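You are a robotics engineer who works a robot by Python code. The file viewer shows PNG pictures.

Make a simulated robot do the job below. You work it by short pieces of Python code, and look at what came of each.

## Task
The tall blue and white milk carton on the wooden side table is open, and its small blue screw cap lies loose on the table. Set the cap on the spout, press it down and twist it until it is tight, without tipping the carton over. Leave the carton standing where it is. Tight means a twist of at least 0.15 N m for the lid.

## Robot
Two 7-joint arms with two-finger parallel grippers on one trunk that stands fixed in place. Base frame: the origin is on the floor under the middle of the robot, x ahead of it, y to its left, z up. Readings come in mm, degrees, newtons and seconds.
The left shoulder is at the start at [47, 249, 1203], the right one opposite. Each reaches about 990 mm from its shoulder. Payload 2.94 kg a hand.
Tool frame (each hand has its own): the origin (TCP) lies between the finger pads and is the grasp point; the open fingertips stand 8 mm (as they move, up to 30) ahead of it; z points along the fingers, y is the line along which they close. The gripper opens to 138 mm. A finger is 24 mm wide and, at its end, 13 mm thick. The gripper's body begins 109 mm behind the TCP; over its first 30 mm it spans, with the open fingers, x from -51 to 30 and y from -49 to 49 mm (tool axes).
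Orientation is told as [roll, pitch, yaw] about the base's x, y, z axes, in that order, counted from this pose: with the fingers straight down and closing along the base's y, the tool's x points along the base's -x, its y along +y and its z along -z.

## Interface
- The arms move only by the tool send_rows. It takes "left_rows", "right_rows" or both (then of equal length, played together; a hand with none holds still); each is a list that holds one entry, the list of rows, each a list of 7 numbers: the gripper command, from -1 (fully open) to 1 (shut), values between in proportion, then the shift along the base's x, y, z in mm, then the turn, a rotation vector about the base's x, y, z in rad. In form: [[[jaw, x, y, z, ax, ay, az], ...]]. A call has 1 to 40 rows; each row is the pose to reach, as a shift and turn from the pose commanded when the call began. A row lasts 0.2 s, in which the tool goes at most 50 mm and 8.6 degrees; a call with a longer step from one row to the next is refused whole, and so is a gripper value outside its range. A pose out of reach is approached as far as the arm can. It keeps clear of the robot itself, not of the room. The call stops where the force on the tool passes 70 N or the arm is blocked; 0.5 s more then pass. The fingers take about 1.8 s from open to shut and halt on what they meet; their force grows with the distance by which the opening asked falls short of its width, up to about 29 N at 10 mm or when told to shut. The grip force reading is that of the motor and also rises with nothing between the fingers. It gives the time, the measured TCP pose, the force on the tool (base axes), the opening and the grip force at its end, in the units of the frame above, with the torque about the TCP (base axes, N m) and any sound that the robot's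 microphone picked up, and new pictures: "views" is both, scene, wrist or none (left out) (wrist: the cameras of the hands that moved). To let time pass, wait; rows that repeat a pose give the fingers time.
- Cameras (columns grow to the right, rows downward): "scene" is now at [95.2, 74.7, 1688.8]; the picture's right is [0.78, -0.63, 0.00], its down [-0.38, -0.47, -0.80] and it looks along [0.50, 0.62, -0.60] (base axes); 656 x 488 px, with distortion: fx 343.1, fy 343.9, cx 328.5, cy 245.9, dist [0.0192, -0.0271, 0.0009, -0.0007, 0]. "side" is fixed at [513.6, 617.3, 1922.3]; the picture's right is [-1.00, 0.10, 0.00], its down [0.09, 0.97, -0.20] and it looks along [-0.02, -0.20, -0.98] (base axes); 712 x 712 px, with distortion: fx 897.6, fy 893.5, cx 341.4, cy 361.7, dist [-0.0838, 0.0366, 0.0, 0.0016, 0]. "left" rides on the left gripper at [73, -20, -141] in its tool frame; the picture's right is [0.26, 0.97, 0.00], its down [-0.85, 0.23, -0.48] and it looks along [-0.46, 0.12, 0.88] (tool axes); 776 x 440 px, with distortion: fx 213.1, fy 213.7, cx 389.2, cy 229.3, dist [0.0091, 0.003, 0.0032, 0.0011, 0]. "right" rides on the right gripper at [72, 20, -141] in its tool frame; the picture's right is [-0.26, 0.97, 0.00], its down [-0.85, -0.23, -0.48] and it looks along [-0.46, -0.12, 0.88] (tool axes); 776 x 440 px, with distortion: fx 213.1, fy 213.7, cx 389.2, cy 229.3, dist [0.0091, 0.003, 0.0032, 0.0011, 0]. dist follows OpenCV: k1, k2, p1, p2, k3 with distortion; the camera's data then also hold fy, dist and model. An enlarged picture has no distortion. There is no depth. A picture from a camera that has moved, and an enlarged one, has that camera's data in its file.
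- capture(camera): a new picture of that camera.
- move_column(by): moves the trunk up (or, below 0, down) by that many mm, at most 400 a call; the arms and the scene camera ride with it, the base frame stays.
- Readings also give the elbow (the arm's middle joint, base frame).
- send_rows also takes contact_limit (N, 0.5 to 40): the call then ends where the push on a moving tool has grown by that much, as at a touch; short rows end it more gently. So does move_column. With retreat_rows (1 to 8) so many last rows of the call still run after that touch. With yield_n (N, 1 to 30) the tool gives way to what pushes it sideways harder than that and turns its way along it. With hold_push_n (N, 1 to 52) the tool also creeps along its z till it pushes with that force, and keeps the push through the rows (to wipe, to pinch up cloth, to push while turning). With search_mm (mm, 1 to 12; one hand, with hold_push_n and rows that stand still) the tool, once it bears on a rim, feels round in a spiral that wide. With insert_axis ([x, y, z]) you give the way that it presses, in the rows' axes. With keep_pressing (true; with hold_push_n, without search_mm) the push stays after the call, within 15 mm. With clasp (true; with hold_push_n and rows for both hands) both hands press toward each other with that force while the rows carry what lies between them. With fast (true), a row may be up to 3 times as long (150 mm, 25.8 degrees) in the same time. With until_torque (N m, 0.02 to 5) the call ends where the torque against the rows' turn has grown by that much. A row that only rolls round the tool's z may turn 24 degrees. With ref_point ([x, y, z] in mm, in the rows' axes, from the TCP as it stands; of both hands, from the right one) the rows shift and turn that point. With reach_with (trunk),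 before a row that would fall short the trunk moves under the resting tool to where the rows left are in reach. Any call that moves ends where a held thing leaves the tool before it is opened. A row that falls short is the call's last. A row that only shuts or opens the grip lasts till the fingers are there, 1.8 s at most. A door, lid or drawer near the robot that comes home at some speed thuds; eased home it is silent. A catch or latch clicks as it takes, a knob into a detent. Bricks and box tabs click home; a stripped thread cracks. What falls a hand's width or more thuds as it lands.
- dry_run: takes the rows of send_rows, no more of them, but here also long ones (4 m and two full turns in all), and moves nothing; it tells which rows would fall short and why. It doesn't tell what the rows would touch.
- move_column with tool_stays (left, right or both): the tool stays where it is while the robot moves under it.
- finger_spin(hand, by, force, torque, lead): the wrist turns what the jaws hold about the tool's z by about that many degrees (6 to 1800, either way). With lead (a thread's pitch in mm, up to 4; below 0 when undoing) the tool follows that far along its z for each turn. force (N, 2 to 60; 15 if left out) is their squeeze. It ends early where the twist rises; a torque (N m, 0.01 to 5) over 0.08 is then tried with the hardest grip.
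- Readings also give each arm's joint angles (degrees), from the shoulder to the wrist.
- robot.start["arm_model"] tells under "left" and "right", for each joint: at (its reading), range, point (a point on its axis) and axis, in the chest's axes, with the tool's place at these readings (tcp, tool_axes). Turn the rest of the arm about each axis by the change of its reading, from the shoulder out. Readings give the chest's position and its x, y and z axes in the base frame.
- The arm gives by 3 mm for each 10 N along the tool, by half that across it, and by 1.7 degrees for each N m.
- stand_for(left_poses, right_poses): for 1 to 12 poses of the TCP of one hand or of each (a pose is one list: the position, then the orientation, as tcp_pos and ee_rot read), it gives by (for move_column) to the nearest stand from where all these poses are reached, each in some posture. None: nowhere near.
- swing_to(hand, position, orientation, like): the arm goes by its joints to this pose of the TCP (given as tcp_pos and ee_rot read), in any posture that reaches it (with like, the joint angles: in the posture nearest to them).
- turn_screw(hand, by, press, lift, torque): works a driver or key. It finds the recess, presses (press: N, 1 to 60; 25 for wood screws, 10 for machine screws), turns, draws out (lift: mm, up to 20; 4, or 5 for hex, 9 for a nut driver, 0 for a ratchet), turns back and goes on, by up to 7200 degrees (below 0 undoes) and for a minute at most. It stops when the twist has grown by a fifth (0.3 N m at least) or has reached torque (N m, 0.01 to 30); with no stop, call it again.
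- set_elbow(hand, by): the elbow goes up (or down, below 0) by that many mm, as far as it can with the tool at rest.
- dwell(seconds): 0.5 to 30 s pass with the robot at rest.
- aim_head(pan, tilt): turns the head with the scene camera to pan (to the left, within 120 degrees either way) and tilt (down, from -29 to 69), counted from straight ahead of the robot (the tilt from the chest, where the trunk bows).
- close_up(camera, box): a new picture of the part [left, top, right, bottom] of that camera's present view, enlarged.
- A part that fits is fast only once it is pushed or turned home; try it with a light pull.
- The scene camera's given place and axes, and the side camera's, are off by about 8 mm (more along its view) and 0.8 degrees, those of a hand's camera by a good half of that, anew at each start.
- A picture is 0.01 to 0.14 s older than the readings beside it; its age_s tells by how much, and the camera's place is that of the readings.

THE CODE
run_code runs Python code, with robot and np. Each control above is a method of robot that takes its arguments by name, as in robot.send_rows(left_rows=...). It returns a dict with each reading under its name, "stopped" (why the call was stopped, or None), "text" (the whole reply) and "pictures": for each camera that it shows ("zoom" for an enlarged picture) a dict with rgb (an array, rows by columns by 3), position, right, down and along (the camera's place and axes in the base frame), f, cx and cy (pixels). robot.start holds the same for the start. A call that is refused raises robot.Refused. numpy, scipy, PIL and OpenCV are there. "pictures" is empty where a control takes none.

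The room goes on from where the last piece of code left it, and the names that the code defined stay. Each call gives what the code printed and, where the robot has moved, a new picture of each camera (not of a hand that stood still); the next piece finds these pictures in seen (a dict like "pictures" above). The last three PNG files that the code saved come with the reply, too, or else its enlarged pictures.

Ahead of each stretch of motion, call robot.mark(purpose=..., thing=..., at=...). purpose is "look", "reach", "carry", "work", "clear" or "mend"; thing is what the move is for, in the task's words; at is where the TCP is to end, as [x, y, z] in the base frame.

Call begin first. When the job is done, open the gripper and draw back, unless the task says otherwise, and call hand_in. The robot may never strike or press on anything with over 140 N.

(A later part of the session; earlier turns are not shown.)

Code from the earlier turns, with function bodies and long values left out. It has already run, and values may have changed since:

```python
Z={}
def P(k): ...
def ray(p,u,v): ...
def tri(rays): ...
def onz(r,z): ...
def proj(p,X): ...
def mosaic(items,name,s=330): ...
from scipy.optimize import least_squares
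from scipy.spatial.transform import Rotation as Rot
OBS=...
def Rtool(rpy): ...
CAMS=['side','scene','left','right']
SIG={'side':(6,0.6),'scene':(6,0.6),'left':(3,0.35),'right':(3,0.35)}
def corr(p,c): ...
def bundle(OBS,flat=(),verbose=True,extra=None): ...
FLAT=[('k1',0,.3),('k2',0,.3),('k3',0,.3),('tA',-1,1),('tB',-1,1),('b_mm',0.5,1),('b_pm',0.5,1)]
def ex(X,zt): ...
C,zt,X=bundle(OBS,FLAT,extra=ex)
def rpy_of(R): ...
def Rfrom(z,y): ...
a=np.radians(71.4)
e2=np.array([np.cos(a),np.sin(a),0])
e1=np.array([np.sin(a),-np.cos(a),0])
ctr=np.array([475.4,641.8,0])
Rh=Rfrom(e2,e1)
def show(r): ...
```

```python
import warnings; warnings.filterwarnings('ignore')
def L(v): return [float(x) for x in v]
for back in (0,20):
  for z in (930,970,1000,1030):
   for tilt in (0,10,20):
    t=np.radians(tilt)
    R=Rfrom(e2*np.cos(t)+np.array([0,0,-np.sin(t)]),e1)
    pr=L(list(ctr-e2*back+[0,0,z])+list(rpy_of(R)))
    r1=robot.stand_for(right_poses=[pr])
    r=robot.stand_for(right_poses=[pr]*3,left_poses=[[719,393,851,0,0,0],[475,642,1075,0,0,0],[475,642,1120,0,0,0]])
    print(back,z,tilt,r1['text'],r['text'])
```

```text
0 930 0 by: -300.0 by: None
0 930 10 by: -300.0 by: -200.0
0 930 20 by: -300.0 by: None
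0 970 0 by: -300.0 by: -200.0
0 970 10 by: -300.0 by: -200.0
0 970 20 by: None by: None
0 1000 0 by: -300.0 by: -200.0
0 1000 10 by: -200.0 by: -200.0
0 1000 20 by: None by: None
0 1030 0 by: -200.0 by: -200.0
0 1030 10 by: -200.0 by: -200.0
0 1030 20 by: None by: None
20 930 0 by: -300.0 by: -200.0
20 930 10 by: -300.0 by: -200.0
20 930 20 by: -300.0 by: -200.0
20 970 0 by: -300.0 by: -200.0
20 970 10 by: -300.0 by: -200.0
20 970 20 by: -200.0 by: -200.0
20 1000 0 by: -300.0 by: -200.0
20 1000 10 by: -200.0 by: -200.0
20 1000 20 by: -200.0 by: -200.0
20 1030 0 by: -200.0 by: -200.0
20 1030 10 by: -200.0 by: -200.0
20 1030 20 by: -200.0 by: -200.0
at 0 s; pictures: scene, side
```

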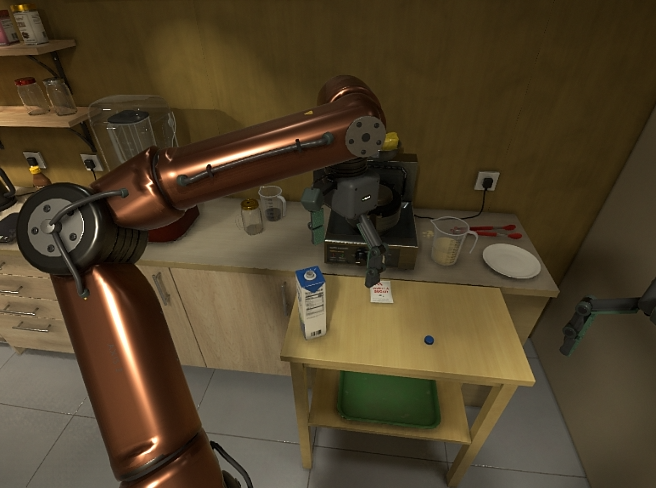

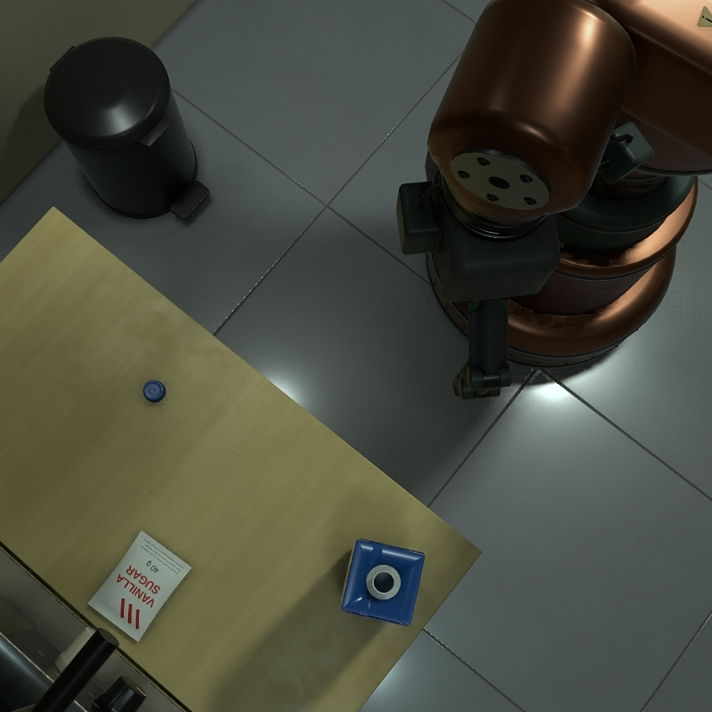

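```python
AM=robot.start['arm_model']
def fk(h,q,chest):
    m=AM[h];cp,CR=chest
    R=np.eye(3);t=np.zeros(3);pts=[]
    for i in range(7):
        p=np.array(m['point'][i]);ax=np.array(m['axis'][i]);ax/=np.linalg.norm(ax)
        pts.append(R@p+t)
        Ri=Rot.from_rotvec(ax*np.radians(q[i]-m['at'][i])).as_matrix()
        t=R@(p-Ri@p)+t;R=R@Ri
    tcp=R@np.array(m['tcp'])+t;Rt=R@np.array(m['tool_axes']).T
    return cp+CR@tcp,CR@Rt,[cp+CR@p for p in pts]
def chest_of(r): return np.array(r['chest position']),np.array(r['chest axes']).T
ch0=chest_of(robot.start)
def ik(h,pos,R,q0,chest,w=0.02):
    rg=np.array(AM[h]['range'])
    def f(q):
        p,Rt,_=fk(h,q,chest)
        return np.concatenate([p-pos,300*Rot.from_matrix(Rt@R.T).as_rotvec(),w*(q-q0)])
    s=least_squares(f,np.clip(q0,rg[:,0]+1.1,rg[:,1]-1.1),bounds=(rg[:,0]+1,rg[:,1]-1))
    return s.x,np.linalg.norm(s.fun[:6])
ql=np.array(robot.start['left_joint angles']);qr=np.array(robot.start['right_joint angles'])
print(fk('left',ql,ch0)[0],fk('right',qr,ch0)[0])
for dz in(-150,-200,-250):
    ch=(ch0[0]+[0,0,dz],ch0[1]);print('dz',dz)
    q=ql
    for nm,pos,yaw in(('cap',[719,393,876],60),('mid',[600,520,1130],90),('hover',[475,642,1135],120),('set',[475,642,1105],120)):
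        q,e=ik('left',np.array(pos),Rtool([0,0,yaw]),q,ch);print(nm,q,round(e,2),fk('left',q,ch)[2][3])
    for back in (10,20):
        q,e=ik('right',ctr-e2*back+[0,0,1000],Rh,qr,ch);print('R',back,q,round(e,2),fk('right',q,ch)[2][3])
p=corr(robot.start['pictures']['side'],C['side'])
for uv in((0,207),(197,0)):
    w=onz(ray(p,*uv),0);print('wall',w,(w[0]-w[1])/2**.5)
for back in (10,20):
  for z in (980,1000,1020):
    pr=L(list(ctr-e2*back+[0,0,z])+list(rpy_of(Rh)))
    r=robot.stand_for(right_poses=[pr]*3,left_poses=[[719,393,876,0,0,60],[475,642,1105,0,0,120],[475,642,1140,0,0,120]])
    print(back,z,r['text'])
```

```text
[ 408.64  435.06 1305.32] [ 510.29   23.8  1322.42]
dz -150
cap [-65.   146.    63.34  83.98 116.79 -64.75  87.57] 77.91 [ 276.83  479.33 1221.77]
mid [ -64.66  146.     94.87   51.05  105.52 -113.48   98.72] 3.13 [ 272.51  472.16 1238.39]
hover [ -50.03  126.19   75.72   63.93  110.09 -114.    120.42] 0.01 [ 163.01  548.94 1241.48]
set [ -51.76  123.41   74.9    69.38  110.67 -110.42  122.31] 0.0 [ 151.44  559.73 1230.91]
R 10 [112.55 -22.   -99.17  33.54 -56.48 -15.05  -2.76] 16.81 [ 320.23   39.28 1080.5 ]
R 20 [112.   -22.   -99.14  33.99 -55.62 -15.77  -4.21] 7.27 [ 321.06   38.52 1077.98]
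dz -200
cap [-65.   146.    69.16  80.18 116.45 -72.12  86.65] 71.74 [ 276.69  477.64 1174.51]
mid [ -56.76  146.     87.72   49.6   108.97 -114.     97.81] 21.43 [ 260.12  464.69 1213.27]
hover [ -35.54  135.64   52.5    50.92  119.84 -114.    111.93] 0.01 [ 181.82  506.44 1237.  ]
set [ -34.6   131.41   51.88   59.15  119.29 -110.76  115.69] 0.0 [ 165.23  525.15 1225.03]
R 10 [118.75 -22.   -98.34  30.06 -60.77 -11.18   6.94] 7.3 [ 308.75   47.93 1059.17]
R 20 [110.01 -22.   -84.63  32.01 -58.94  -8.85 -15.2 ] 0.26 [ 321.49   38.1  1025.88]
dz -250
cap [-65.   146.    75.23  76.68 115.38 -79.11  86.07] 69.97 [ 276.27  476.07 1127.45]
mid [ -49.67  146.     81.61   48.85  111.67 -114.     97.17] 43.18 [ 246.09  458.69 1184.32]
hover [ -31.34  146.     33.38   37.43  132.92 -114.    101.92] 10.52 [ 204.87  458.25 1218.13]
set [ -31.58  144.3    32.69   41.48  133.57 -111.89  103.37] 0.0 [ 200.86  467.75 1212.86]
R 10 [124.32 -22.   -88.63  24.92 -93.18  -3.38  36.01] 0.88 [ 293.02   56.66 1037.72]
R 20 [107.7  -22.   -75.22  37.01 -26.17  -9.12 -58.43] 0.05 [324.    35.65 970.12]
wall [1221.73 -258.84    0.  ] 1046.9225232314525
wall [ 731.56 -756.98    0.  ] 1052.5587353999501
10 980 by: -200.0
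10 1000 by: -200.0
10 1020 by: -200.0
20 980 by: -200.0
20 1000 by: -200.0
20 1020 by: -200.0
at 0 s; pictures: scene, side
```

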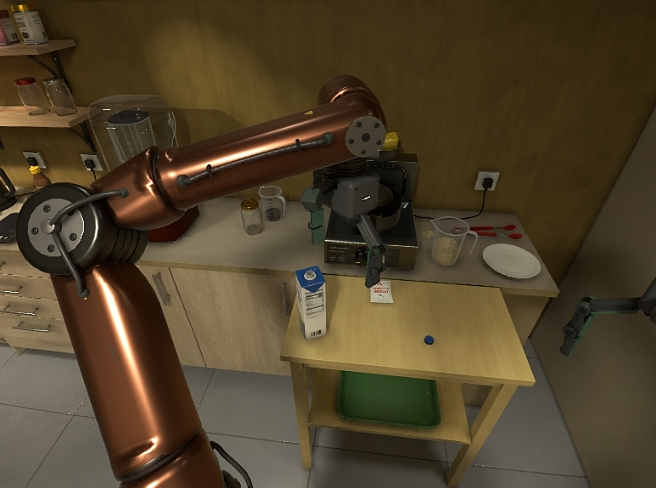

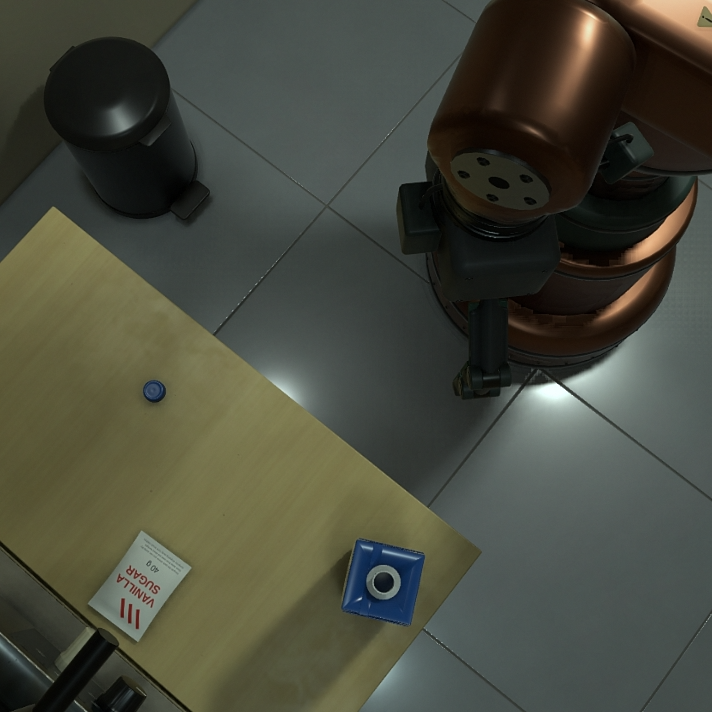

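```python
def rows_line(p0,R0,p1,R1,j0,j1,n):
    rv=Rot.from_matrix(R1@R0.T).as_rotvec()
    return [L([j0+(j1-j0)*s]+list((np.array(p1)-p0)*s)+list(rv*s)) for s in np.arange(1,n+1)/n]
p0=np.array(robot.start['left_tcp_pos']);R0=Rtool(robot.start['left_ee_rot'])
for yaw in(0,60,120):
    r=robot.dry_run(left_rows=[rows_line(p0,R0,[719,393,876],Rtool([0,0,yaw]),-1,0,16)]);print(yaw,r['text'])
rng=np.random.default_rng(0)
def sols(h,pos,R,ch,n=60):
    rg=np.array(AM[h]['range']);out=[]
    for i in range(n):
        q,e=ik(h,np.array(pos,float),R,rng.uniform(rg[:,0],rg[:,1]),ch,w=0.001)
        if e<0.5:
            mg=np.minimum(q-rg[:,0],rg[:,1]-q)[:6].min()
            out.append((q,fk(h,q,ch)[2][3],mg))
    return sorted(out,key=lambda t:t[0][0])
ch=(ch0[0]+[0,0,-200],ch0[1])
for nm,pos in(('cap',[719,393,876]),('hover',[475,642,1130])):
    print(nm)
    for q,el,mg in sols('left',pos,Rtool([0,0,0]),ch): print(np.round(q),np.round(el),round(mg))
```

```text
0 left hand would fall short: row 12, 13, 14, 15, 16 (row 12: joint 1, 2 at its end (1 is at the shoulder); short by 35.0 mm and 0.0 degrees; another posture of the arm reaches the last pose; with reach_with the robot looks for a place from which the rows are in reach)
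60 left hand would fall short: row 12, 13, 14, 15, 16 (row 12: joint 1, 2 at its end (1 is at the shoulder); short by 35.0 mm and 4.0 degrees; another posture of the arm reaches the last pose; with reach_with the robot looks for a place from which the rows are in reach)
120 left hand would fall short: row 12, 13, 14, 15, 16 (row 12: joint 1, 2 at its end (1 is at the shoulder); short by 35.0 mm and 8.0 degrees; another posture of the arm reaches the last pose; with reach_with the robot looks for a place from which the rows are in reach)
cap
[  76.   50.  -37.   65.   72. -114.   25.] [ 389.  440. 1001.] 1
[  76.   50.  -37.   65.   72. -114.   25.] [ 389.  440. 1001.] 1
[  76.   50.  -37.   65.   72. -114.   25.] [ 389.  440. 1001.] 1
[  76.   50.  -37.   65.   72. -114.   25.] [ 389.  440. 1001.] 1
[  76.   50.  -37.   65.   72. -114.   25.] [ 389.  440. 1001.] 1
[  78.   53.  -42.   66.   77. -111.   26.] [ 384.  447. 1015.] 4
[  81.   55.  -50.   66.   83. -107.   27.] [ 380.  454. 1033.] 8
[ 90.  59. -68.  66.  95. -99.  27.] [ 371.  460. 1078.] 16
[  91.   10.   63.   43.  -51. -114.  -25.] [ 444.  218. 1010.] 1
[ 91.   7.  77.  66. 109. 114. 129.] [ 442.  207. 1002.] 1
[ 91.   7.  77.  66. 109. 114. 129.] [ 442.  207. 1002.] 1
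[ 91.   7.  77.  66. 109. 114. 129.] [ 442.  207. 1002.] 1
[ 93.   7.  80.  66. 106. 112. 129.] [ 442.  201. 1010.] 3
[  97.    9.   80.   41.  -69. -108.  -28.] [ 442.  205. 1039.] 7
[ 99.  61. -86.  66. 106. -91.  25.] [ 366.  453. 1118.] 24
[100.   6.  94.  67.  93. 104. 127.] [ 439.  184. 1051.] 11
[ 103.    9.  100.   41.  -88. -100.  -29.] [ 439.  197. 1074.] 15
[105.   7. 102.  67.  86.  99. 127.] [ 436.  180. 1077.] 16
[106.  10. 107.  41. -94. -98. -29.] [ 437.  196. 1085.] 17
[ 110.   59. -108.   65.  120.  -82.   21.] [ 364.  429. 1165.] 33
[112.  10. 116.  66.  74.  90. 129.] [ 428.  184. 1122.] 25
[ 113.   57. -116.   64.  125.  -80.   19.] [ 365.  417. 1178.] 31
[ 117.   17.  146.   43. -132.  -83.  -25.] [ 422.  211. 1152.] 1
[ 117.   17.  146.   43. -132.  -83.  -25.] [ 422.  211. 1152.] 1
[120.  18. 136.  64.  55.  80. 135.] [ 412.  214. 1178.] 11
[122.  21. 143.  62.  47.  76. 138.] [ 406.  232. 1194.] 4
[123.  23. 146.  62.  44.  75. 140.] [ 403.  240. 1200.] 1
[123.  23. 146.  62.  44.  75. 140.] [ 403.  240. 1200.] 1
[123.  23. 146.  62.  44.  75. 140.] [ 403.  240. 1200.] 1
hover
[-38. 138.  34.  28. -54. 114. 146.] [ 197.  504. 1229.] 1
[-38. 138.  34.  28. -54. 114. 146.] [ 197.  504. 1229.] 1
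[ -36.  134.   55.   53.  119. -114.   -7.] [ 179.  512. 1233.] 1
[ -36.  134.   55.   53.  119. -114.   -7.] [ 179.  512. 1233.] 1
[ -36.  134.   55.   53.  119. -114.   -7.] [ 179.  512. 1233.] 1
[ -34.  136.   49.   52.  122. -112.   -8.] [ 178.  506. 1239.] 3
[-32. 142.  11.  31. -37. 110. 144.] [ 193.  491. 1246.] 5
[-29. 146.  -7.  34. -23. 106. 140.] [ 193.  474. 1262.] 1
[-29. 146.  -7.  34. -23. 106. 140.] [ 193.  474. 1262.] 1
[-29. 146.  -7.  34. -23. 106. 140.] [ 193.  474. 1262.] 1
[-29. 146.  -7.  34. -23. 106. 140.] [ 193.  474. 1262.] 1
[-29. 146.  -7.  34. -23. 106. 140.] [ 193.  474. 1262.] 1
[-29. 146.  -7.  34. -23. 106. 140.] [ 193.  474. 1262.] 1
[ -29.  139.   35.   51.  130. -109.  -12.] [ 179.  490. 1256.] 6
[ -28.  140.   34.   51.  131. -109.  -12.] [ 179.  489. 1257.] 6
[ -26.  146.   18.   49.  143. -105.  -18.] [ 188.  462. 1275.] 1
[ -26.  146.   17.   49.  143. -105.  -18.] [ 188.  462. 1276.] 1
[122.  37.  84.  66.  65. 114.  92.] [ 369.  336. 1234.] 1
[122.  37.  84.  66.  65. 114.  92.] [ 369.  336. 1234.] 1
[122.  37.  84.  66.  65. 114.  92.] [ 369.  336. 1234.] 1
[122.  37.  84.  66.  65. 114.  92.] [ 369.  336. 1234.] 1
[122.  37.  84.  66.  65. 114.  92.] [ 369.  335. 1235.] 1
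[ 123.   39.   96.   43. -113. -114.  -62.] [ 364.  350. 1235.] 1
[ 123.   39.   96.   43. -113. -114.  -62.] [ 364.  350. 1235.] 1
[ 123.   39.   96.   43. -113. -114.  -62.] [ 364.  350. 1235.] 1
[ 123.   39.   96.   43. -113. -114.  -62.] [ 364.  350. 1235.] 1
[ 123.   39.   96.   43. -113. -114.  -62.] [ 364.  350. 1235.] 1
[ 123.   39.   96.   43. -113. -114.  -62.] [ 364.  350. 1235.] 1
[ 125.   39.  100.   43. -118. -112.  -62.] [ 358.  347. 1245.] 3
[129.  38.  94.  65.  55. 107.  97.] [ 345.  330. 1269.] 8
[132.  38.  97.  64.  51. 105.  99.] [ 335.  331. 1281.] 10
[ 135.   41.  121.   46. -140. -103.  -56.] [ 326.  343. 1286.] 12
[ 143.   87. -131.   42.  -69.  114.  153.] [ 181.  535. 1236.] 1
[ 143.   87. -131.   42.  -69.  114.  153.] [ 181.  535. 1236.] 1
[ 145.   90. -121.   66.  114. -114.   -1.] [ 167.  541. 1235.] 1
[ 145.   90. -121.   66.  114. -114.   -1.] [ 167.  541. 1235.] 1
[ 145.   90. -121.   66.  114. -114.   -1.] [ 167.  541. 1235.] 1
[ 155.   86. -140.   65.  121. -108.   -5.] [ 161.  524. 1262.] 7
at 0 s; pictures: scene, side
```

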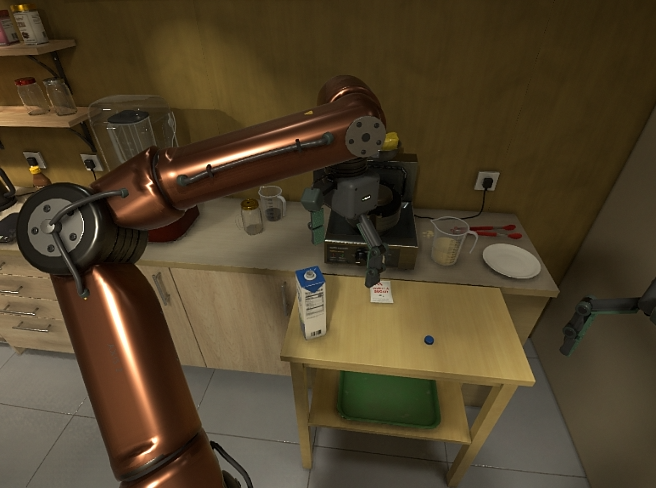

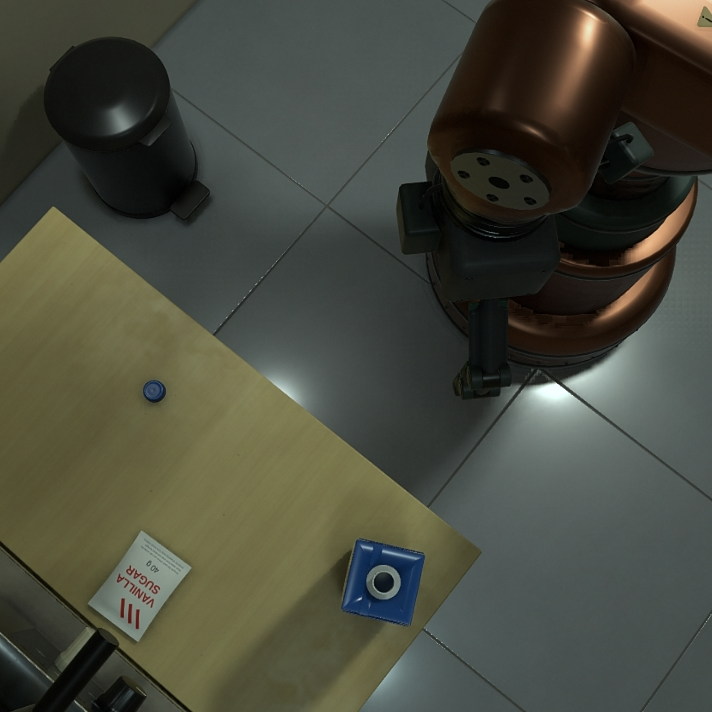

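```python
def best(h,pos,R,q0,ch):
    # IK that keeps away from the joint ends
    rg=np.array(AM[h]['range'])
    def f(q):
        p,Rt,_=fk(h,q,ch)
        mg=np.minimum(q-rg[:,0],rg[:,1]-q)
        return np.concatenate([p-pos,300*Rot.from_matrix(Rt@R.T).as_rotvec(),0.002*(q-q0),0.03*np.maximum(0,30-mg[:6])])
    s=least_squares(f,np.clip(q0,rg[:,0]+.6,rg[:,1]-.6),bounds=(rg[:,0]+.5,rg[:,1]-.5))
    return s.x,np.linalg.norm(s.fun[:6])
qA=np.array([110,59,-108,65,120,-82,150.])
for tgt in([700,400,1170],[660,400,1220]):
    q1,e=best('left',np.array(tgt),Rtool([0,0,125]),qA,ch0);print(tgt,q1,e)
    for s in np.linspace(0,1,9):
        q=ql+(q1-ql)*s;p,R,pts=fk('left',q,ch0);print('  ',np.round(p),np.round(R[:,2],2),np.round(pts[3]),np.round(pts[5]))
for dz in(-200,-230):
    ch=(ch0[0]+[0,0,dz],ch0[1]);q=qA;print(dz)
    for pos,yaw in(([719,393,876],125),([705,405,960],130),([640,470,1050],140),([560,555,1115],150),([475,642,1125],160),([475,642,1100],160)):
        q,e=best('left',np.array(pos),Rtool([0,0,yaw]),q,ch);print(pos,np.round(q),round(e,2),np.round(fk('left',q,ch)[2][3]))
    for back in(10,20):
      for z,tilt in((1000,0),(1000,8),(1020,0),(980,0)):
        t=np.radians(tilt);R=Rfrom(e2*np.cos(t)+np.array([0,0,-np.sin(t)]),e1)
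        q,e=best('right',ctr-e2*back+[0,0,z],R,np.array([110,-20,-85,32,-59,-9,-15.]),ch);print('R',back,z,tilt,np.round(q),round(e,2),np.round(fk('right',q,ch)[2][3]))
```

```text
[700, 400, 1170] [ 121.81   58.49 -117.8    61.31  128.49  -87.8   141.69] 0.0007543345014762992
   [ 409.  435. 1305.] [ 0.  0. -1.] [  76.  520. 1463.] [ 408.  435. 1562.]
   [ 418.  500. 1281.] [ 0.08 -0.2  -0.98] [  61.  561. 1413.] [ 398.  551. 1532.]
   [ 442.  535. 1232.] [ 0.12 -0.37 -0.92] [  75.  591. 1360.] [ 413.  631. 1469.]
   [ 483.  535. 1175.] [ 0.1  -0.5  -0.86] [ 115.  604. 1315.] [ 458.  664. 1396.]
   [ 533.  505. 1124.] [ 0.04 -0.56 -0.83] [ 172.  598. 1290.] [ 523.  649. 1336.]
   [ 582.  459. 1090.] [-0.04 -0.55 -0.84] [ 235.  573. 1289.] [ 592.  600. 1305.]
   [ 625.  418. 1080.] [-0.09 -0.44 -0.89] [ 292.  531. 1314.] [ 649.  532. 1309.]
   [ 665.  397. 1102.] [-0.09 -0.26 -0.96] [ 330.  476. 1360.] [ 687.  463. 1350.]
   [ 700.  400. 1170.] [ 0.  0. -1.] [ 342.  413. 1421.] [ 700.  400. 1427.]
[660, 400, 1220] [ 129.27   63.82 -118.99   69.04  128.77  -91.05  144.9 ] 0.0013934808036058551
   [ 409.  435. 1305.] [ 0.  0. -1.] [  76.  520. 1463.] [ 408.  435. 1562.]
   [ 413.  496. 1285.] [ 0.08 -0.18 -0.98] [  58.  559. 1416.] [ 394.  543. 1537.]
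   [ 434.  528. 1244.] [ 0.11 -0.35 -0.93] [  69.  588. 1367.] [ 406.  616. 1483.]
   [ 471.  526. 1195.] [ 0.09 -0.47 -0.88] [ 106.  602. 1326.] [ 448.  646. 1421.]
   [ 518.  497. 1154.] [ 0.03 -0.53 -0.85] [ 160.  598. 1305.] [ 509.  632. 1373.]
   [ 563.  453. 1130.] [-0.04 -0.51 -0.86] [ 218.  577. 1309.] [ 573.  585. 1351.]
   [ 603.  414. 1128.] [-0.09 -0.41 -0.91] [ 269.  539. 1338.] [ 625.  520. 1361.]
   [ 635.  394. 1155.] [-0.08 -0.24 -0.97] [ 301.  490. 1388.] [ 656.  455. 1404.]
   [ 660.  400. 1220.] [ 0.  0. -1.] [ 305.  433. 1451.] [ 660.  400. 1477.]
-200
[719, 393, 876] [ 110.   59. -108.   65.  120.  -82.  146.] 0.0 [ 364.  430. 1163.]
[705, 405, 960] [ 120.   58. -118.   60.  128.  -87.  146.] 0.0 [ 347.  412. 1214.]
[640, 470, 1050] [ 131.   68. -121.   64.  127.  -96.  152.] 0.0 [ 287.  452. 1251.]
[560, 555, 1115] [ 140.   78. -123.   64.  123. -106.  155.] 0.0 [ 225.  493. 1262.]
[475, 642, 1125] [ 145.   90. -121.   67.  114. -113.  159.] 0.0 [ 164.  543. 1233.]
[475, 642, 1100] [ 144.   93. -121.   72.  113. -111.  161.] 0.0 [ 156.  554. 1220.]
R 10 1000 0 [119. -22. -98.  29. -63. -11.  10.] 5.81 [ 306.   50. 1059.]
R 10 1000 8 [114. -22. -91.  34. -14.  -5. -51.] 2.93 [ 313.   45. 1041.]
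R 10 1020 0 [121. -22. -97.  27. -71.  -8.  18.] 2.91 [ 300.   54. 1070.]
R 10 980 0 [117. -22. -99.  31. -60. -13.   4.] 9.22 [ 311.   47. 1047.]
R 20 1000 0 [118. -21. -99.  32. -56. -12.   2.] 0.01 [ 313.   44. 1059.]
R 20 1000 8 [117. -20. -95.  35. -29.  -5. -29.] 0.01 [ 319.   39. 1060.]
R 20 1020 0 [120. -20. -98.  33. -56. -11.   3.] 0.01 [ 312.   43. 1073.]
R 20 980 0 [116. -22. -99.  31. -58. -13.   2.] 0.01 [ 313.   45. 1045.]
-230
[719, 393, 876] [ 112.   58. -109.   62.  121.  -85.  145.] 0.0 [ 362.  423. 1146.]
[705, 405, 960] [ 122.   56. -119.   56.  130.  -91.  144.] 0.0 [ 348.  400. 1193.]
[640, 470, 1050] [ 132.   65. -121.   58.  129. -100.  150.] 0.0 [ 292.  437. 1230.]
[560, 555, 1115] [ 141.   74. -124.   57.  124. -109.  152.] 0.0 [ 236.  476. 1242.]
[475, 642, 1125] [ 149.   86. -127.   60.  117. -114.  155.] 0.01 [ 175.  523. 1226.]
[475, 642, 1100] [ 145.   90. -121.   66.  114. -114.  159.] 0.0 [ 166.  541. 1206.]
R 10 1000 0 [123. -22. -95.  26. -77.  -7.  24.] 1.67 [ 297.   55. 1046.]
R 10 1000 8 [118. -22. -92.  33.  -6.  -4. -54.] 0.01 [ 308.   49. 1030.]
R 10 1020 0 [ 123.  -22.  -75.   28. -135.    3.   65.] 0.01 [ 293.   56. 1061.]
R 10 980 0 [120. -22. -98.  28. -66. -10.  13.] 4.29 [ 303.   52. 1034.]
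R 20 1000 0 [122. -20. -98.  33. -56. -11.   4.] 0.01 [ 312.   43. 1050.]
R 20 1000 8 [120. -19. -95.  37. -19.  -5. -37.] 0.01 [ 317.   38. 1049.]
R 20 1020 0 [124. -19. -97.  32. -58.  -9.   7.] 0.01 [ 309.   42. 1062.]
R 20 980 0 [119. -21. -99.  32. -56. -12.   3.] 0.01 [ 313.   44. 1036.]
at 0 s; pictures: none, as the robot has not moved
```

```python
tgt=[700,400,1185]
q1,e=best('left',np.array(tgt),Rtool([0,0,125]),qA,ch0);print(q1)
robot.mark(purpose='reach',thing='small blue screw cap',at=tgt)
try:
    r=robot.swing_to(hand='left',position=tgt,orientation=[0,0,125],like=L(q1));print(r['text'])
except robot.Refused as ex_: print('refused',ex_)
```

```text
[ 122.8    57.7  -118.26   59.21  129.32  -89.43  140.74]
clock: 5.3
left_tcp_pos: [700.7, 400.8, 1185.3]
left_ee_rot: [0.0, 0.2, 124.8]
left_ft_force: [0.3, -0.4, -0.2]
left_wrist_torque: [0.02, 0.02, 0.02]
left_finger_gap: 138.0
left_grasp_force: 0.1
left_joint angles: [121.1, 58.8, -113.9, 59.3, 126.4, -91.0, 141.5]
left_elbow: [342.4, 415.7, 1415.9]
right_tcp_pos: [509.0, 22.8, 1321.9]
right_ee_rot: [0.0, 0.1, 0.0]
right_ft_force: [0.4, -0.6, 0.2]
right_wrist_torque: [0.03, -0.03, -0.03]
right_finger_gap: 138.1
right_grasp_force: 0.0
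right_joint angles: [121.7, 35.5, -68.3, 61.8, -66.6, 113.7, -120.1]
right_elbow: [385.2, -265.4, 1429.0]
trunk travel left (down, up): [-375.0, 359.0]
chest position: [26.7, 1.0, 1202.5]
chest axes: [[0.9975, -0.0001, -0.0709], [0.0, 1.0, -0.0003], [0.0709, 0.0003, 0.9975]]
head pan, tilt: [51.1, 37.0]
at 5 s; pictures: scene, left, side
```

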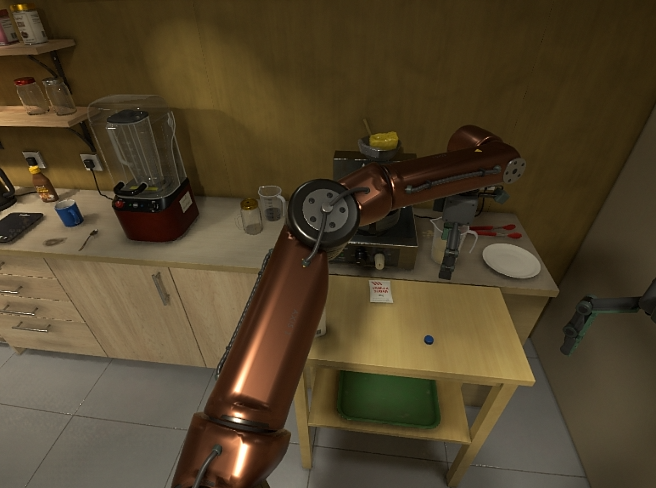

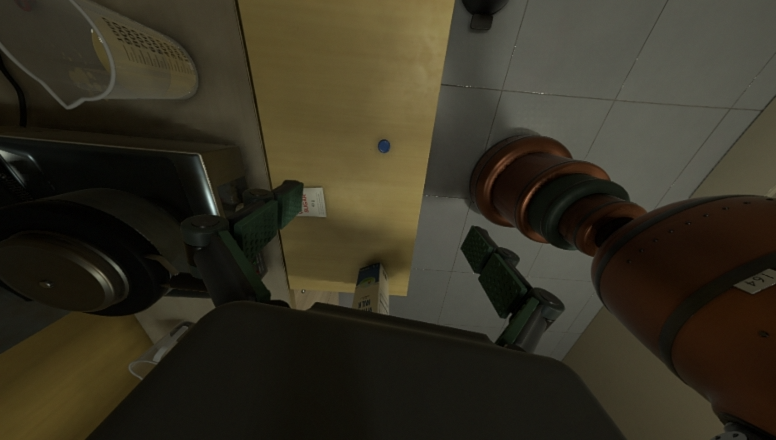

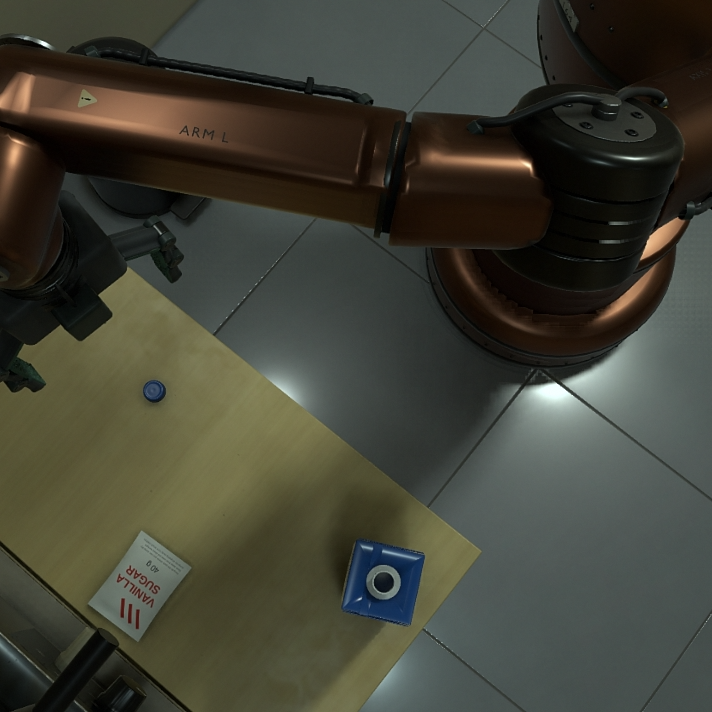

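```python
Z['left_2cap']=robot.close_up(camera='left',box=[339,120,429,171])
Z['left_2sugar']=robot.close_up(camera='left',box=[275,177,365,228])
Z['left_2carton']=robot.close_up(camera='left',box=[330,252,440,314])
```

```text
at 5 s; pictures: 094_zoom.png, 095_zoom.png, 096_zoom.png
```

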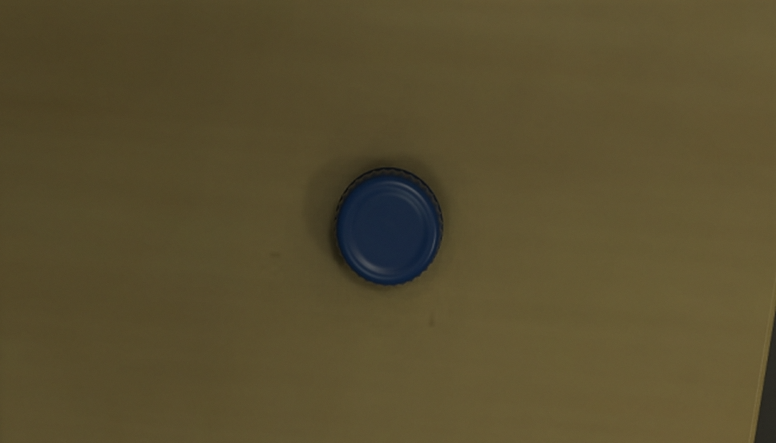

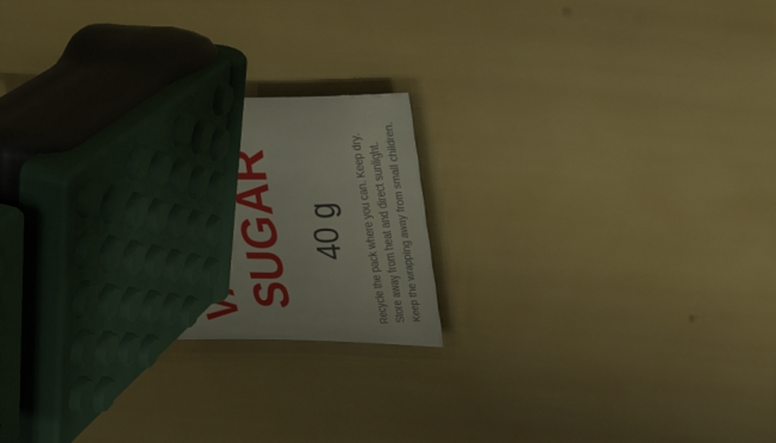

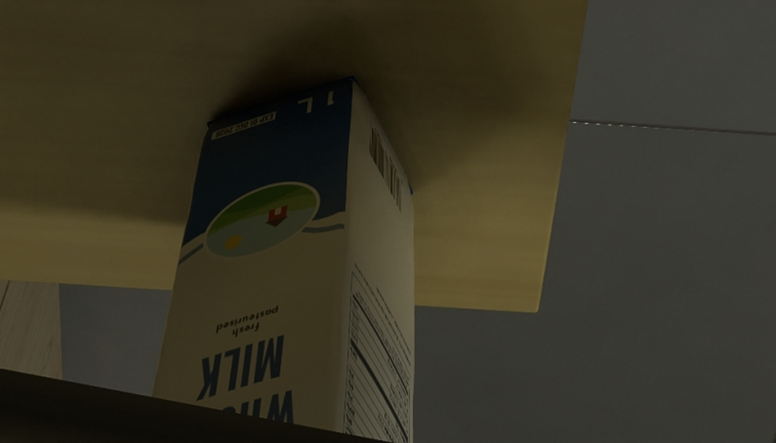

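```python
robot.mark(purpose='reach',thing='small blue screw cap',at=[701,401,975])
r=robot.move_column(by=-210);print(r['text'])
```

```text
clock: 8.4
left_tcp_pos: [701.2, 400.4, 975.4]
left_ee_rot: [0.0, -0.2, 125.1]
left_ft_force: [-0.3, 0.7, 0.0]
left_wrist_torque: [-0.02, -0.02, -0.03]
left_finger_gap: 138.0
left_grasp_force: 0.0
left_joint angles: [106.2, 76.0, -63.2, 84.2, 103.3, -109.5, 161.0]
left_elbow: [379.5, 511.8, 1113.9]
right_tcp_pos: [509.5, 23.0, 1112.4]
right_ee_rot: [-0.1, -0.2, -0.1]
right_ft_force: [1.2, 1.0, 0.4]
right_wrist_torque: [0.05, 0.0, 0.02]
right_finger_gap: 138.1
right_grasp_force: 0.0
right_joint angles: [131.1, 40.4, -62.5, 75.5, -64.3, 115.1, -106.2]
right_elbow: [454.6, -281.2, 1212.2]
trunk travel left (down, up): [-165.0, 569.0]
chest position: [95.2, 1.0, 993.9]
chest axes: [[0.9659, -0.0002, -0.259], [0.0, 1.0, -0.0006], [0.259, 0.0006, 0.9659]]
head pan, tilt: [51.1, 37.0]
at 8 s; pictures: scene, right, left, side
```

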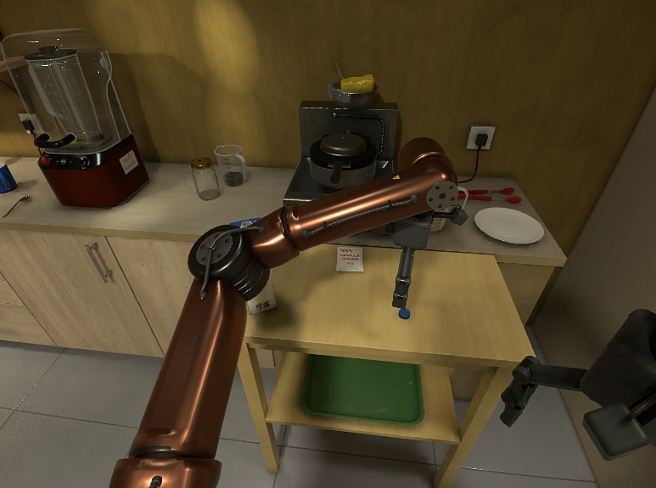

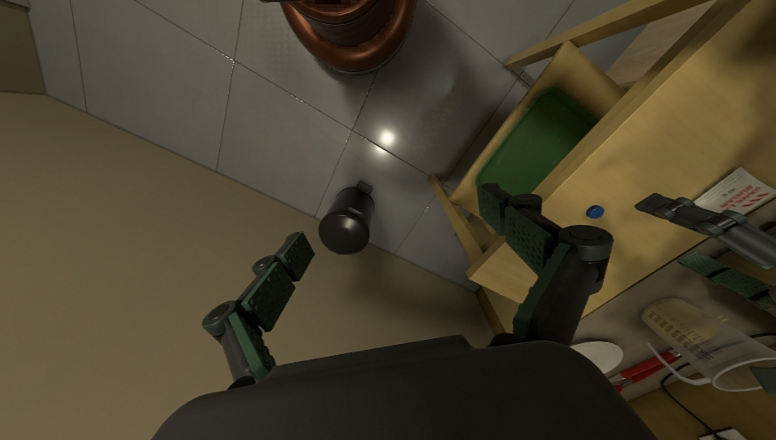

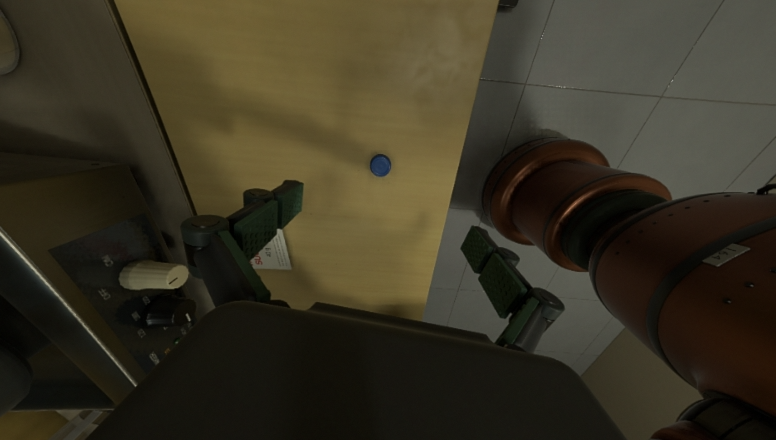

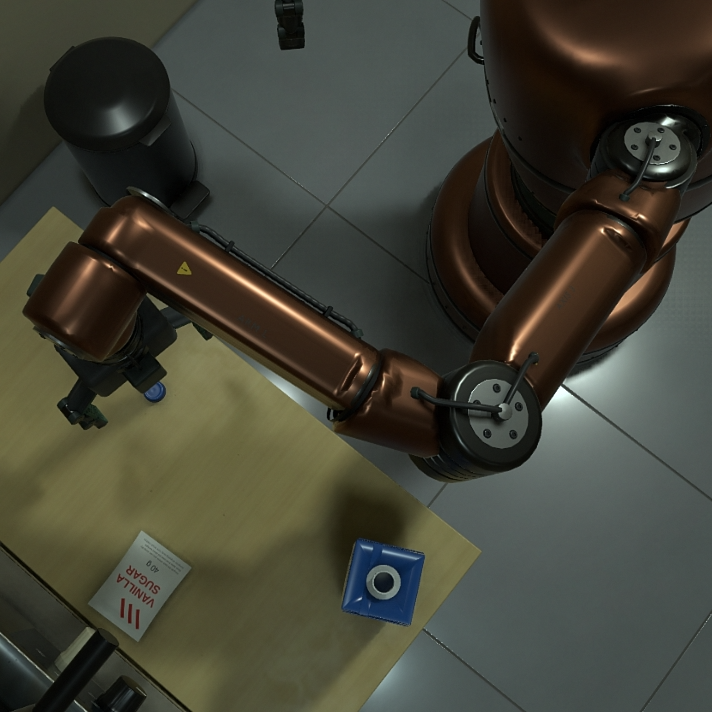

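```python
last=r
Z['left_3cap']=robot.close_up(camera='left',box=[335,140,425,191])
Z['right_3cap']=robot.close_up(camera='right',box=[550,187,640,238])
Z['left_3sugar']=robot.close_up(camera='left',box=[240,222,330,273])
ch1=chest_of(last);q=np.array(last['left_joint angles'])
for pos in([701,400,975],[719,393,925],[719,393,876]):
    qq,e=ik('left',np.array(pos),Rtool([0,0,125]),q,ch1);print('near',np.round(qq),round(e,2),np.round(fk('left',qq,ch1)[2][3]))
    qq,e=best('left',np.array(pos),Rtool([0,0,125]),q,ch1);print('best',np.round(qq),round(e,2),np.round(fk('left',qq,ch1)[2][3]))
for pos,yaw in(([705,405,960],130),([640,470,1050],140),([560,555,1115],150),([475,642,1125],150),([475,642,1100],150)):
    qq,e=best('left',np.array(pos),Rtool([0,0,yaw]),qq,ch1);print(pos,np.round(qq),round(e,2),np.round(fk('left',qq,ch1)[2][3]))
for back in(0,10,20):
      for z,tilt in((1000,0),(1000,8),(980,0)):
        t=np.radians(tilt);R=Rfrom(e2*np.cos(t)+np.array([0,0,-np.sin(t)]),e1)
        q,e=best('right',ctr-e2*back+[0,0,z],R,np.array([110,-20,-85,32,-59,-9,-15.]),ch1);print('R',back,z,tilt,np.round(q),round(e,2),np.round(fk('right',q,ch1)[2][3]))
```

```text
near [ 106.   76.  -63.   84.  103. -109.  161.] 0.0 [ 382.  511. 1112.]
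best [ 141.   74. -118.   82.  123.  -89.  152.] 0.0 [ 351.  474. 1220.]
near [ 102.   74.  -65.   85.  101. -104.  161.] 0.0 [ 391.  509. 1092.]
best [ 132.   74. -111.   83.  119.  -86.  154.] 0.0 [ 371.  478. 1191.]
near [ 98.  75. -66.  88. 100. -99. 161.] 0.0 [ 387.  518. 1074.]
best [120.  76. -99.  87. 112. -86. 158.] 0.0 [ 377.  500. 1147.]
[705, 405, 960] [ 139.   74. -118.   83.  123.  -88.  156.] 0.0 [ 354.  476. 1215.]
[640, 470, 1050] [ 148.   84. -115.   83.  120. -102.  163.] 0.0 [ 295.  514. 1221.]
[560, 555, 1115] [ 162.   92. -120.   79.  117. -114.  165.] 0.01 [ 238.  543. 1216.]
[475, 642, 1125] [ 169.   90. -140.   61.  116. -114.  143.] 55.52 [ 233.  535. 1231.]
[475, 642, 1100] [ 169.  100. -131.   75.  109. -114.  152.] 49.2 [ 206.  568. 1186.]
R 0 1000 0 [ 133.  -19. -102.   44.  -24.  -21.  -25.] 0.01 [ 371.   54. 1065.]
R 0 1000 8 [ 136.  -19.  -79.   38. -129.   14.   65.] 0.01 [ 358.   59. 1094.]
R 0 980 0 [ 130.  -20. -102.   43.  -26.  -22.  -25.] 0.01 [ 372.   55. 1050.]
R 10 1000 0 [ 133.  -17. -102.   49.  -22.  -24.  -28.] 0.01 [ 380.   45. 1073.]
R 10 1000 8 [ 135.  -16.  -77.   44. -137.   17.   71.] 0.01 [ 369.   48. 1098.]
R 10 980 0 [ 130.  -18. -102.   48.  -24.  -24.  -28.] 0.01 [ 382.   46. 1057.]
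R 20 1000 0 [ 133.  -15. -101.   53.  -20.  -26.  -31.] 0.0 [ 388.   37. 1079.]
R 20 1000 8 [ 133.  -14.  -75.   49. -142.   20.   73.] 0.01 [ 382.   38. 1098.]
R 20 980 0 [ 130.  -16. -101.   52.  -22.  -27.  -31.] 0.0 [ 391.   38. 1062.]
at 8 s; pictures: 099_zoom.png, 100_zoom.png, 101_zoom.png
```

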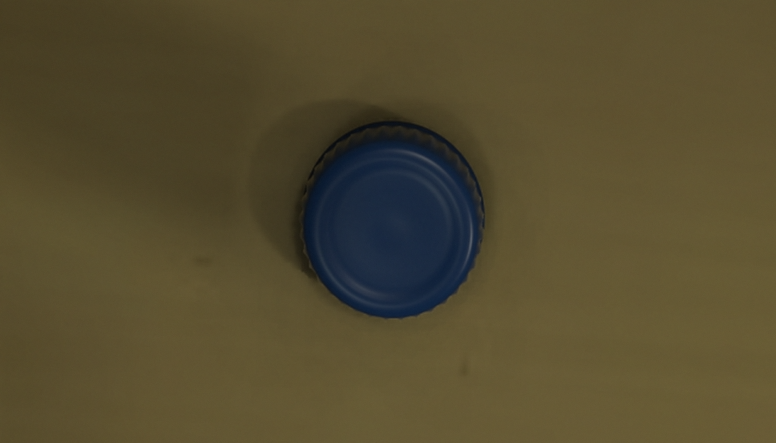

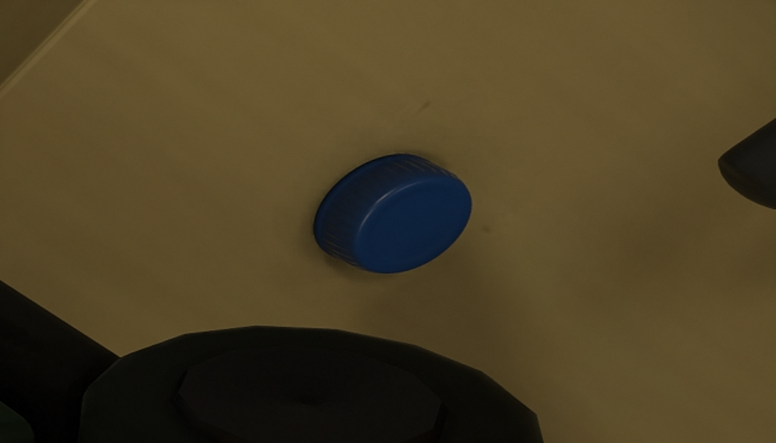

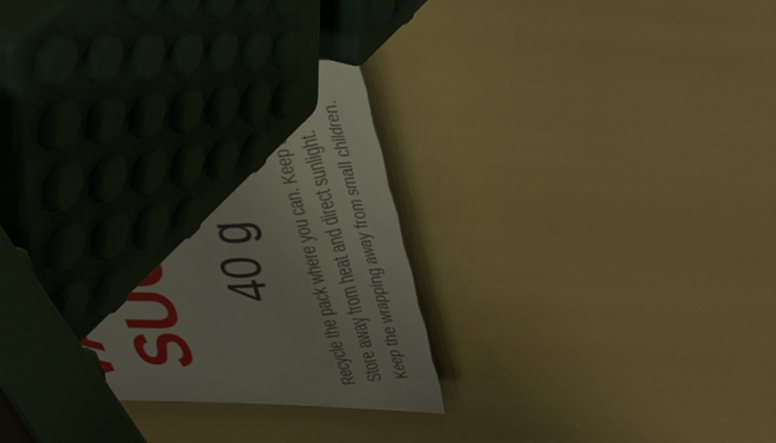

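```python
def chest_at(z,bow):
    b=np.radians(bow);return np.array([0.7+365*np.sin(b),1,z]),Rot.from_euler('y',b).as_matrix()
qLs=np.array([160,92,-125,75,115,-110,160.])
for up in(0,40,70,100,130,160):
    z=994+up
    for bow in sorted({15.,round(15-up*0.052,1)}):
        ch=chest_at(z,bow);out=[]
        for zz in(1125,1100):
            q,e=best('left',np.array([475,642,zz]),Rtool([0,0,150]),qLs,ch);out.append((np.round(q).astype(int).tolist(),round(e,1)))
        ro=[]
        for back,zz in((10,1000),(20,1000),(20,1020)):
            q,e=best('right',ctr-e2*back+[0,0,zz],Rh,np.array([130,-18,-100,45,-25,-20,-25.]),ch);ro.append((int(q[1]),round(e,1)))
        print(up,bow,out,ro)
for nm,pos in(('hover',[475,642,1125]),):
    print(nm)
    for q,el,mg in sols('left',pos,Rtool([0,0,0]),ch1,40): print(np.round(q),np.round(el),round(mg))
OBS['cap']+=[('left_2cap',389,231),('left_3cap',392,231),('right_3cap',413,223)]
OBS['k2']+=[('left_2cap',432,322),('left_3cap',465,368),('right_3cap',425,105)]
OBS['k3']+=[('left_2cap',275,255),('left_3cap',203,261),('right_3cap',487,229)]
OBS['s1']+=[('left_2sugar',408,93),('left_3sugar',360,66)]
OBS['s2']+=[('left_2sugar',443,347),('left_3sugar',445,413)]
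OBS['b_pm']+=[('left_2carton',353,76)]
OBS['tA']+=[('left_2carton',538,312)]
C,zt,X=bundle(OBS,FLAT,extra=ex)
```

```text
0 15.0 [([169, 90, -140, 62, 116, -114, 144], np.float64(55.3)), ([169, 100, -131, 75, 109, -114, 152], np.float64(49.0))] [(-17, np.float64(0.0)), (-15, np.float64(0.0)), (-14, np.float64(0.0))]
40 12.9 [([169, 101, -133, 79, 110, -114, 154], np.float64(25.2)), ([169, 106, -132, 84, 107, -114, 157], np.float64(17.5))] [(-20, np.float64(0.0)), (-17, np.float64(0.0)), (-16, np.float64(0.0))]
40 15.0 [([169, 103, -130, 79, 108, -114, 154], np.float64(44.1)), ([169, 107, -129, 85, 106, -114, 157], np.float64(35.4))] [(-19, np.float64(0.0)), (-17, np.float64(0.0)), (-16, np.float64(0.0))]
70 11.4 [([169, 106, -133, 85, 108, -114, 157], np.float64(2.9)), ([141, 109, -104, 90, 107, -114, 159], np.float64(0.0))] [(-22, np.float64(0.7)), (-20, np.float64(0.0)), (-19, np.float64(0.0))]
70 15.0 [([169, 108, -129, 86, 106, -114, 157], np.float64(33.6)), ([35, 129, -14, 88, 127, -99, 149], np.float64(0.0))] [(-21, np.float64(0.0)), (-18, np.float64(0.0)), (-17, np.float64(0.0))]
100 9.8 [([142, 108, -109, 89, 107, -112, 158], np.float64(0.0)), ([141, 109, -111, 91, 107, -109, 158], np.float64(0.0))] [(-22, np.float64(11.2)), (-22, np.float64(2.0)), (-21, np.float64(0.0))]
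100 15.0 [([36, 128, -15, 88, 126, -98, 150], np.float64(0.0)), ([42, 127, -21, 92, 124, -96, 151], np.float64(0.0))] [(-22, np.float64(2.0)), (-20, np.float64(0.0)), (-19, np.float64(0.0))]
130 8.2 [([141, 107, -116, 90, 108, -107, 158], np.float64(0.0)), ([140, 109, -117, 93, 107, -103, 158], np.float64(0.0))] [(-22, np.float64(22.3)), (-22, np.float64(13.1)), (-22, np.float64(7.8))]
130 15.0 [([43, 126, -23, 93, 124, -96, 152], np.float64(0.0)), ([49, 125, -30, 96, 122, -94, 153], np.float64(0.0))] [(-22, np.float64(9.9)), (-22, np.float64(1.1)), (-21, np.float64(0.0))]
160 6.7 [([138, 107, -118, 91, 108, -101, 158], np.float64(0.0)), ([134, 108, -118, 94, 108, -98, 158], np.float64(0.0))] [(-22, np.float64(33.6)), (-22, np.float64(24.5)), (-22, np.float64(19.0))]
160 15.0 [([51, 124, -31, 97, 121, -94, 153], np.float64(0.0)), ([59, 123, -41, 100, 118, -92, 155], np.float64(0.0))] [(-22, np.float64(18.1)), (-22, np.float64(9.4)), (-22, np.float64(3.9))]
hover
[ 10. 146. -29.  53. -27. 102. 141.] [ 185.  471. 1284.] 1
[ 10. 146. -29.  53. -27. 102. 141.] [ 185.  471. 1284.] 1
[ 10. 146. -29.  53. -27. 102. 141.] [ 185.  471. 1284.] 1
[ 10. 146. -28.  53. -28. 102. 141.] [ 185.  472. 1283.] 1
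[ 12. 131.   3.  49. -57. 114. 152.] [ 183.  532. 1228.] 1
[  12.  146.  -10.   67.  146. -101.  -17.] [ 181.  463. 1291.] 1
[  16.  139.   -1.   69.  136. -106.  -10.] [ 170.  497. 1266.] 8
[  17.  129.   14.   71.  124. -114.   -3.] [ 171.  536. 1225.] 1
[  17.  129.   14.   71.  124. -114.   -3.] [ 171.  536. 1225.] 1
[134.  38.  76.  78.  60. 114.  79.] [ 440.  321. 1227.] 1
[134.  38.  76.  78.  60. 114.  79.] [ 440.  321. 1227.] 1
[ 136.   40.   87.   56. -115. -114.  -76.] [ 435.  332. 1229.] 1
[ 136.   40.   87.   56. -115. -114.  -76.] [ 435.  332. 1229.] 1
[ 136.   40.   87.   56. -115. -114.  -76.] [ 435.  332. 1229.] 1
[157.  40.  98.  75.  36.  96.  97.] [ 352.  313. 1321.] 13
[162.  42. 104.  73.  30.  93. 102.] [ 326.  322. 1336.] 8
cost 28.890193396611743 zt 840.7876571836015 3.020111627112164
side [-0.29  5.03 -1.61  0.79  0.14  0.35]
scene [ 2.1  -0.29 -3.21 -0.39 -0.91 -0.08]
left [ 0.26  3.22 -3.51  0.34 -0.06  0.07]
right [-2.24 -1.24  9.2  -0.06  0.09  0.12]
cap [720.93 396.13 850.82] [0.49 0.6  3.02] [[1.2, 0.3], [0.4, 1.1], [0.2, 0.2], [0.7, 0.8], [0.4, -0.1], [-0.9, 1.9], [-0.7, 0.9]]
spout [ 476.48  646.   1074.08] [0.78 0.77 3.15] [[1.5, 0.3], [-0.4, 1.2], [-0.6, 2.3]]
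c_mm [ 434.89  625.17 1061.91] [0.68 0.76 3.07] [[-0.4, -0.9], [0.4, -1.6], [1.3, -0.3]]
c_pm [ 496.94  604.62 1061.78] [0.65 0.63 3.08] [[1.5, 0.9], [0.3, -0.2], [-0.3, 0.4]]
c_mp [ 456.41  687.75 1062.7 ] [0.87 0.84 3.1 ] [[-3.4, 0.2], [-0.1, 1.4], [1.1, -1.8]]
c_pp [ 518.13  666.75 1062.09] [0.85 0.74 3.1 ] [[0.5, 0.6], [0.9, 0.5]]
b_mm [435.22 626.11 842.63] [0.63 0.86 3.14] [[-1.9, -0.4], [-0.7, -0.9], [-0.5, 0.6]]
b_pm [496.38 605.56 842.2 ] [0.53 0.57 3.09] [[-0.1, -1.4], [-0.5, 0.2], [-1.2, -0.9], [-0.3, -0.6]]
s1 [745.39 563.9  848.78] [0.5  0.69 3.07] [[1.1, -0.6], [-0.7, -0.6], [0.1, -0.1], [0.8, -0.0], [1.8, 0.5], [-1.7, -3.7]]
s2 [689.19 613.1  848.32] [0.52 0.57 3.04] [[-0.4, -0.1], [-0.2, -0.4], [-0.1, -0.5], [0.0, -0.4], [0.3, -1.0], [-0.5, 0.5]]
s3 [757.61 692.05 849.05] [0.84 0.86 3.12] [[-0.0, -0.0], [0.0, -0.6], [0.2, 0.4]]
s4 [814.24 643.13 848.76] [0.79 0.96 3.12] [[0.1, -0.5], [0.2, 0.7], [1.2, 0.5], [-0.0, 0.2]]
tA [346.95 629.43 840.48] [0.68 0.86 3.07] [[0.9, -0.2], [-0.7, 0.1], [-1.4, -0.2], [-2.1, -0.2]]
tB [840.79 136.1  839.69] [1.37 1.14 3.09] [[-0.0, 0.5], [-0.2, -0.7], [-0.6, 0.6], [-1.2, -1.0]]
k1 [827.29 188.89 840.72] [1.16 1.05 3.03] [[0.6, -0.4], [-0.1, -0.5], [-0.2, 0.6], [-0.0, -0.0]]
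k2 [696.48 402.72 840.65] [0.45 0.53 3.02] [[-3.2, -1.5], [0.3, 0.4], [-0.0, -0.3], [0.5, -0.6], [1.0, -0.7], [-0.8, 1.8], [0.5, -0.3]]
k3 [734.31 422.47 840.77] [0.46 0.63 3.02] [[-1.5, 1.8], [1.5, 0.5], [0.6, 0.5], [0.7, -0.4], [1.5, -0.4], [0.5, 1.8], [-0.4, 0.3]]
at 8 s; pictures: none, as the robot has not moved
```

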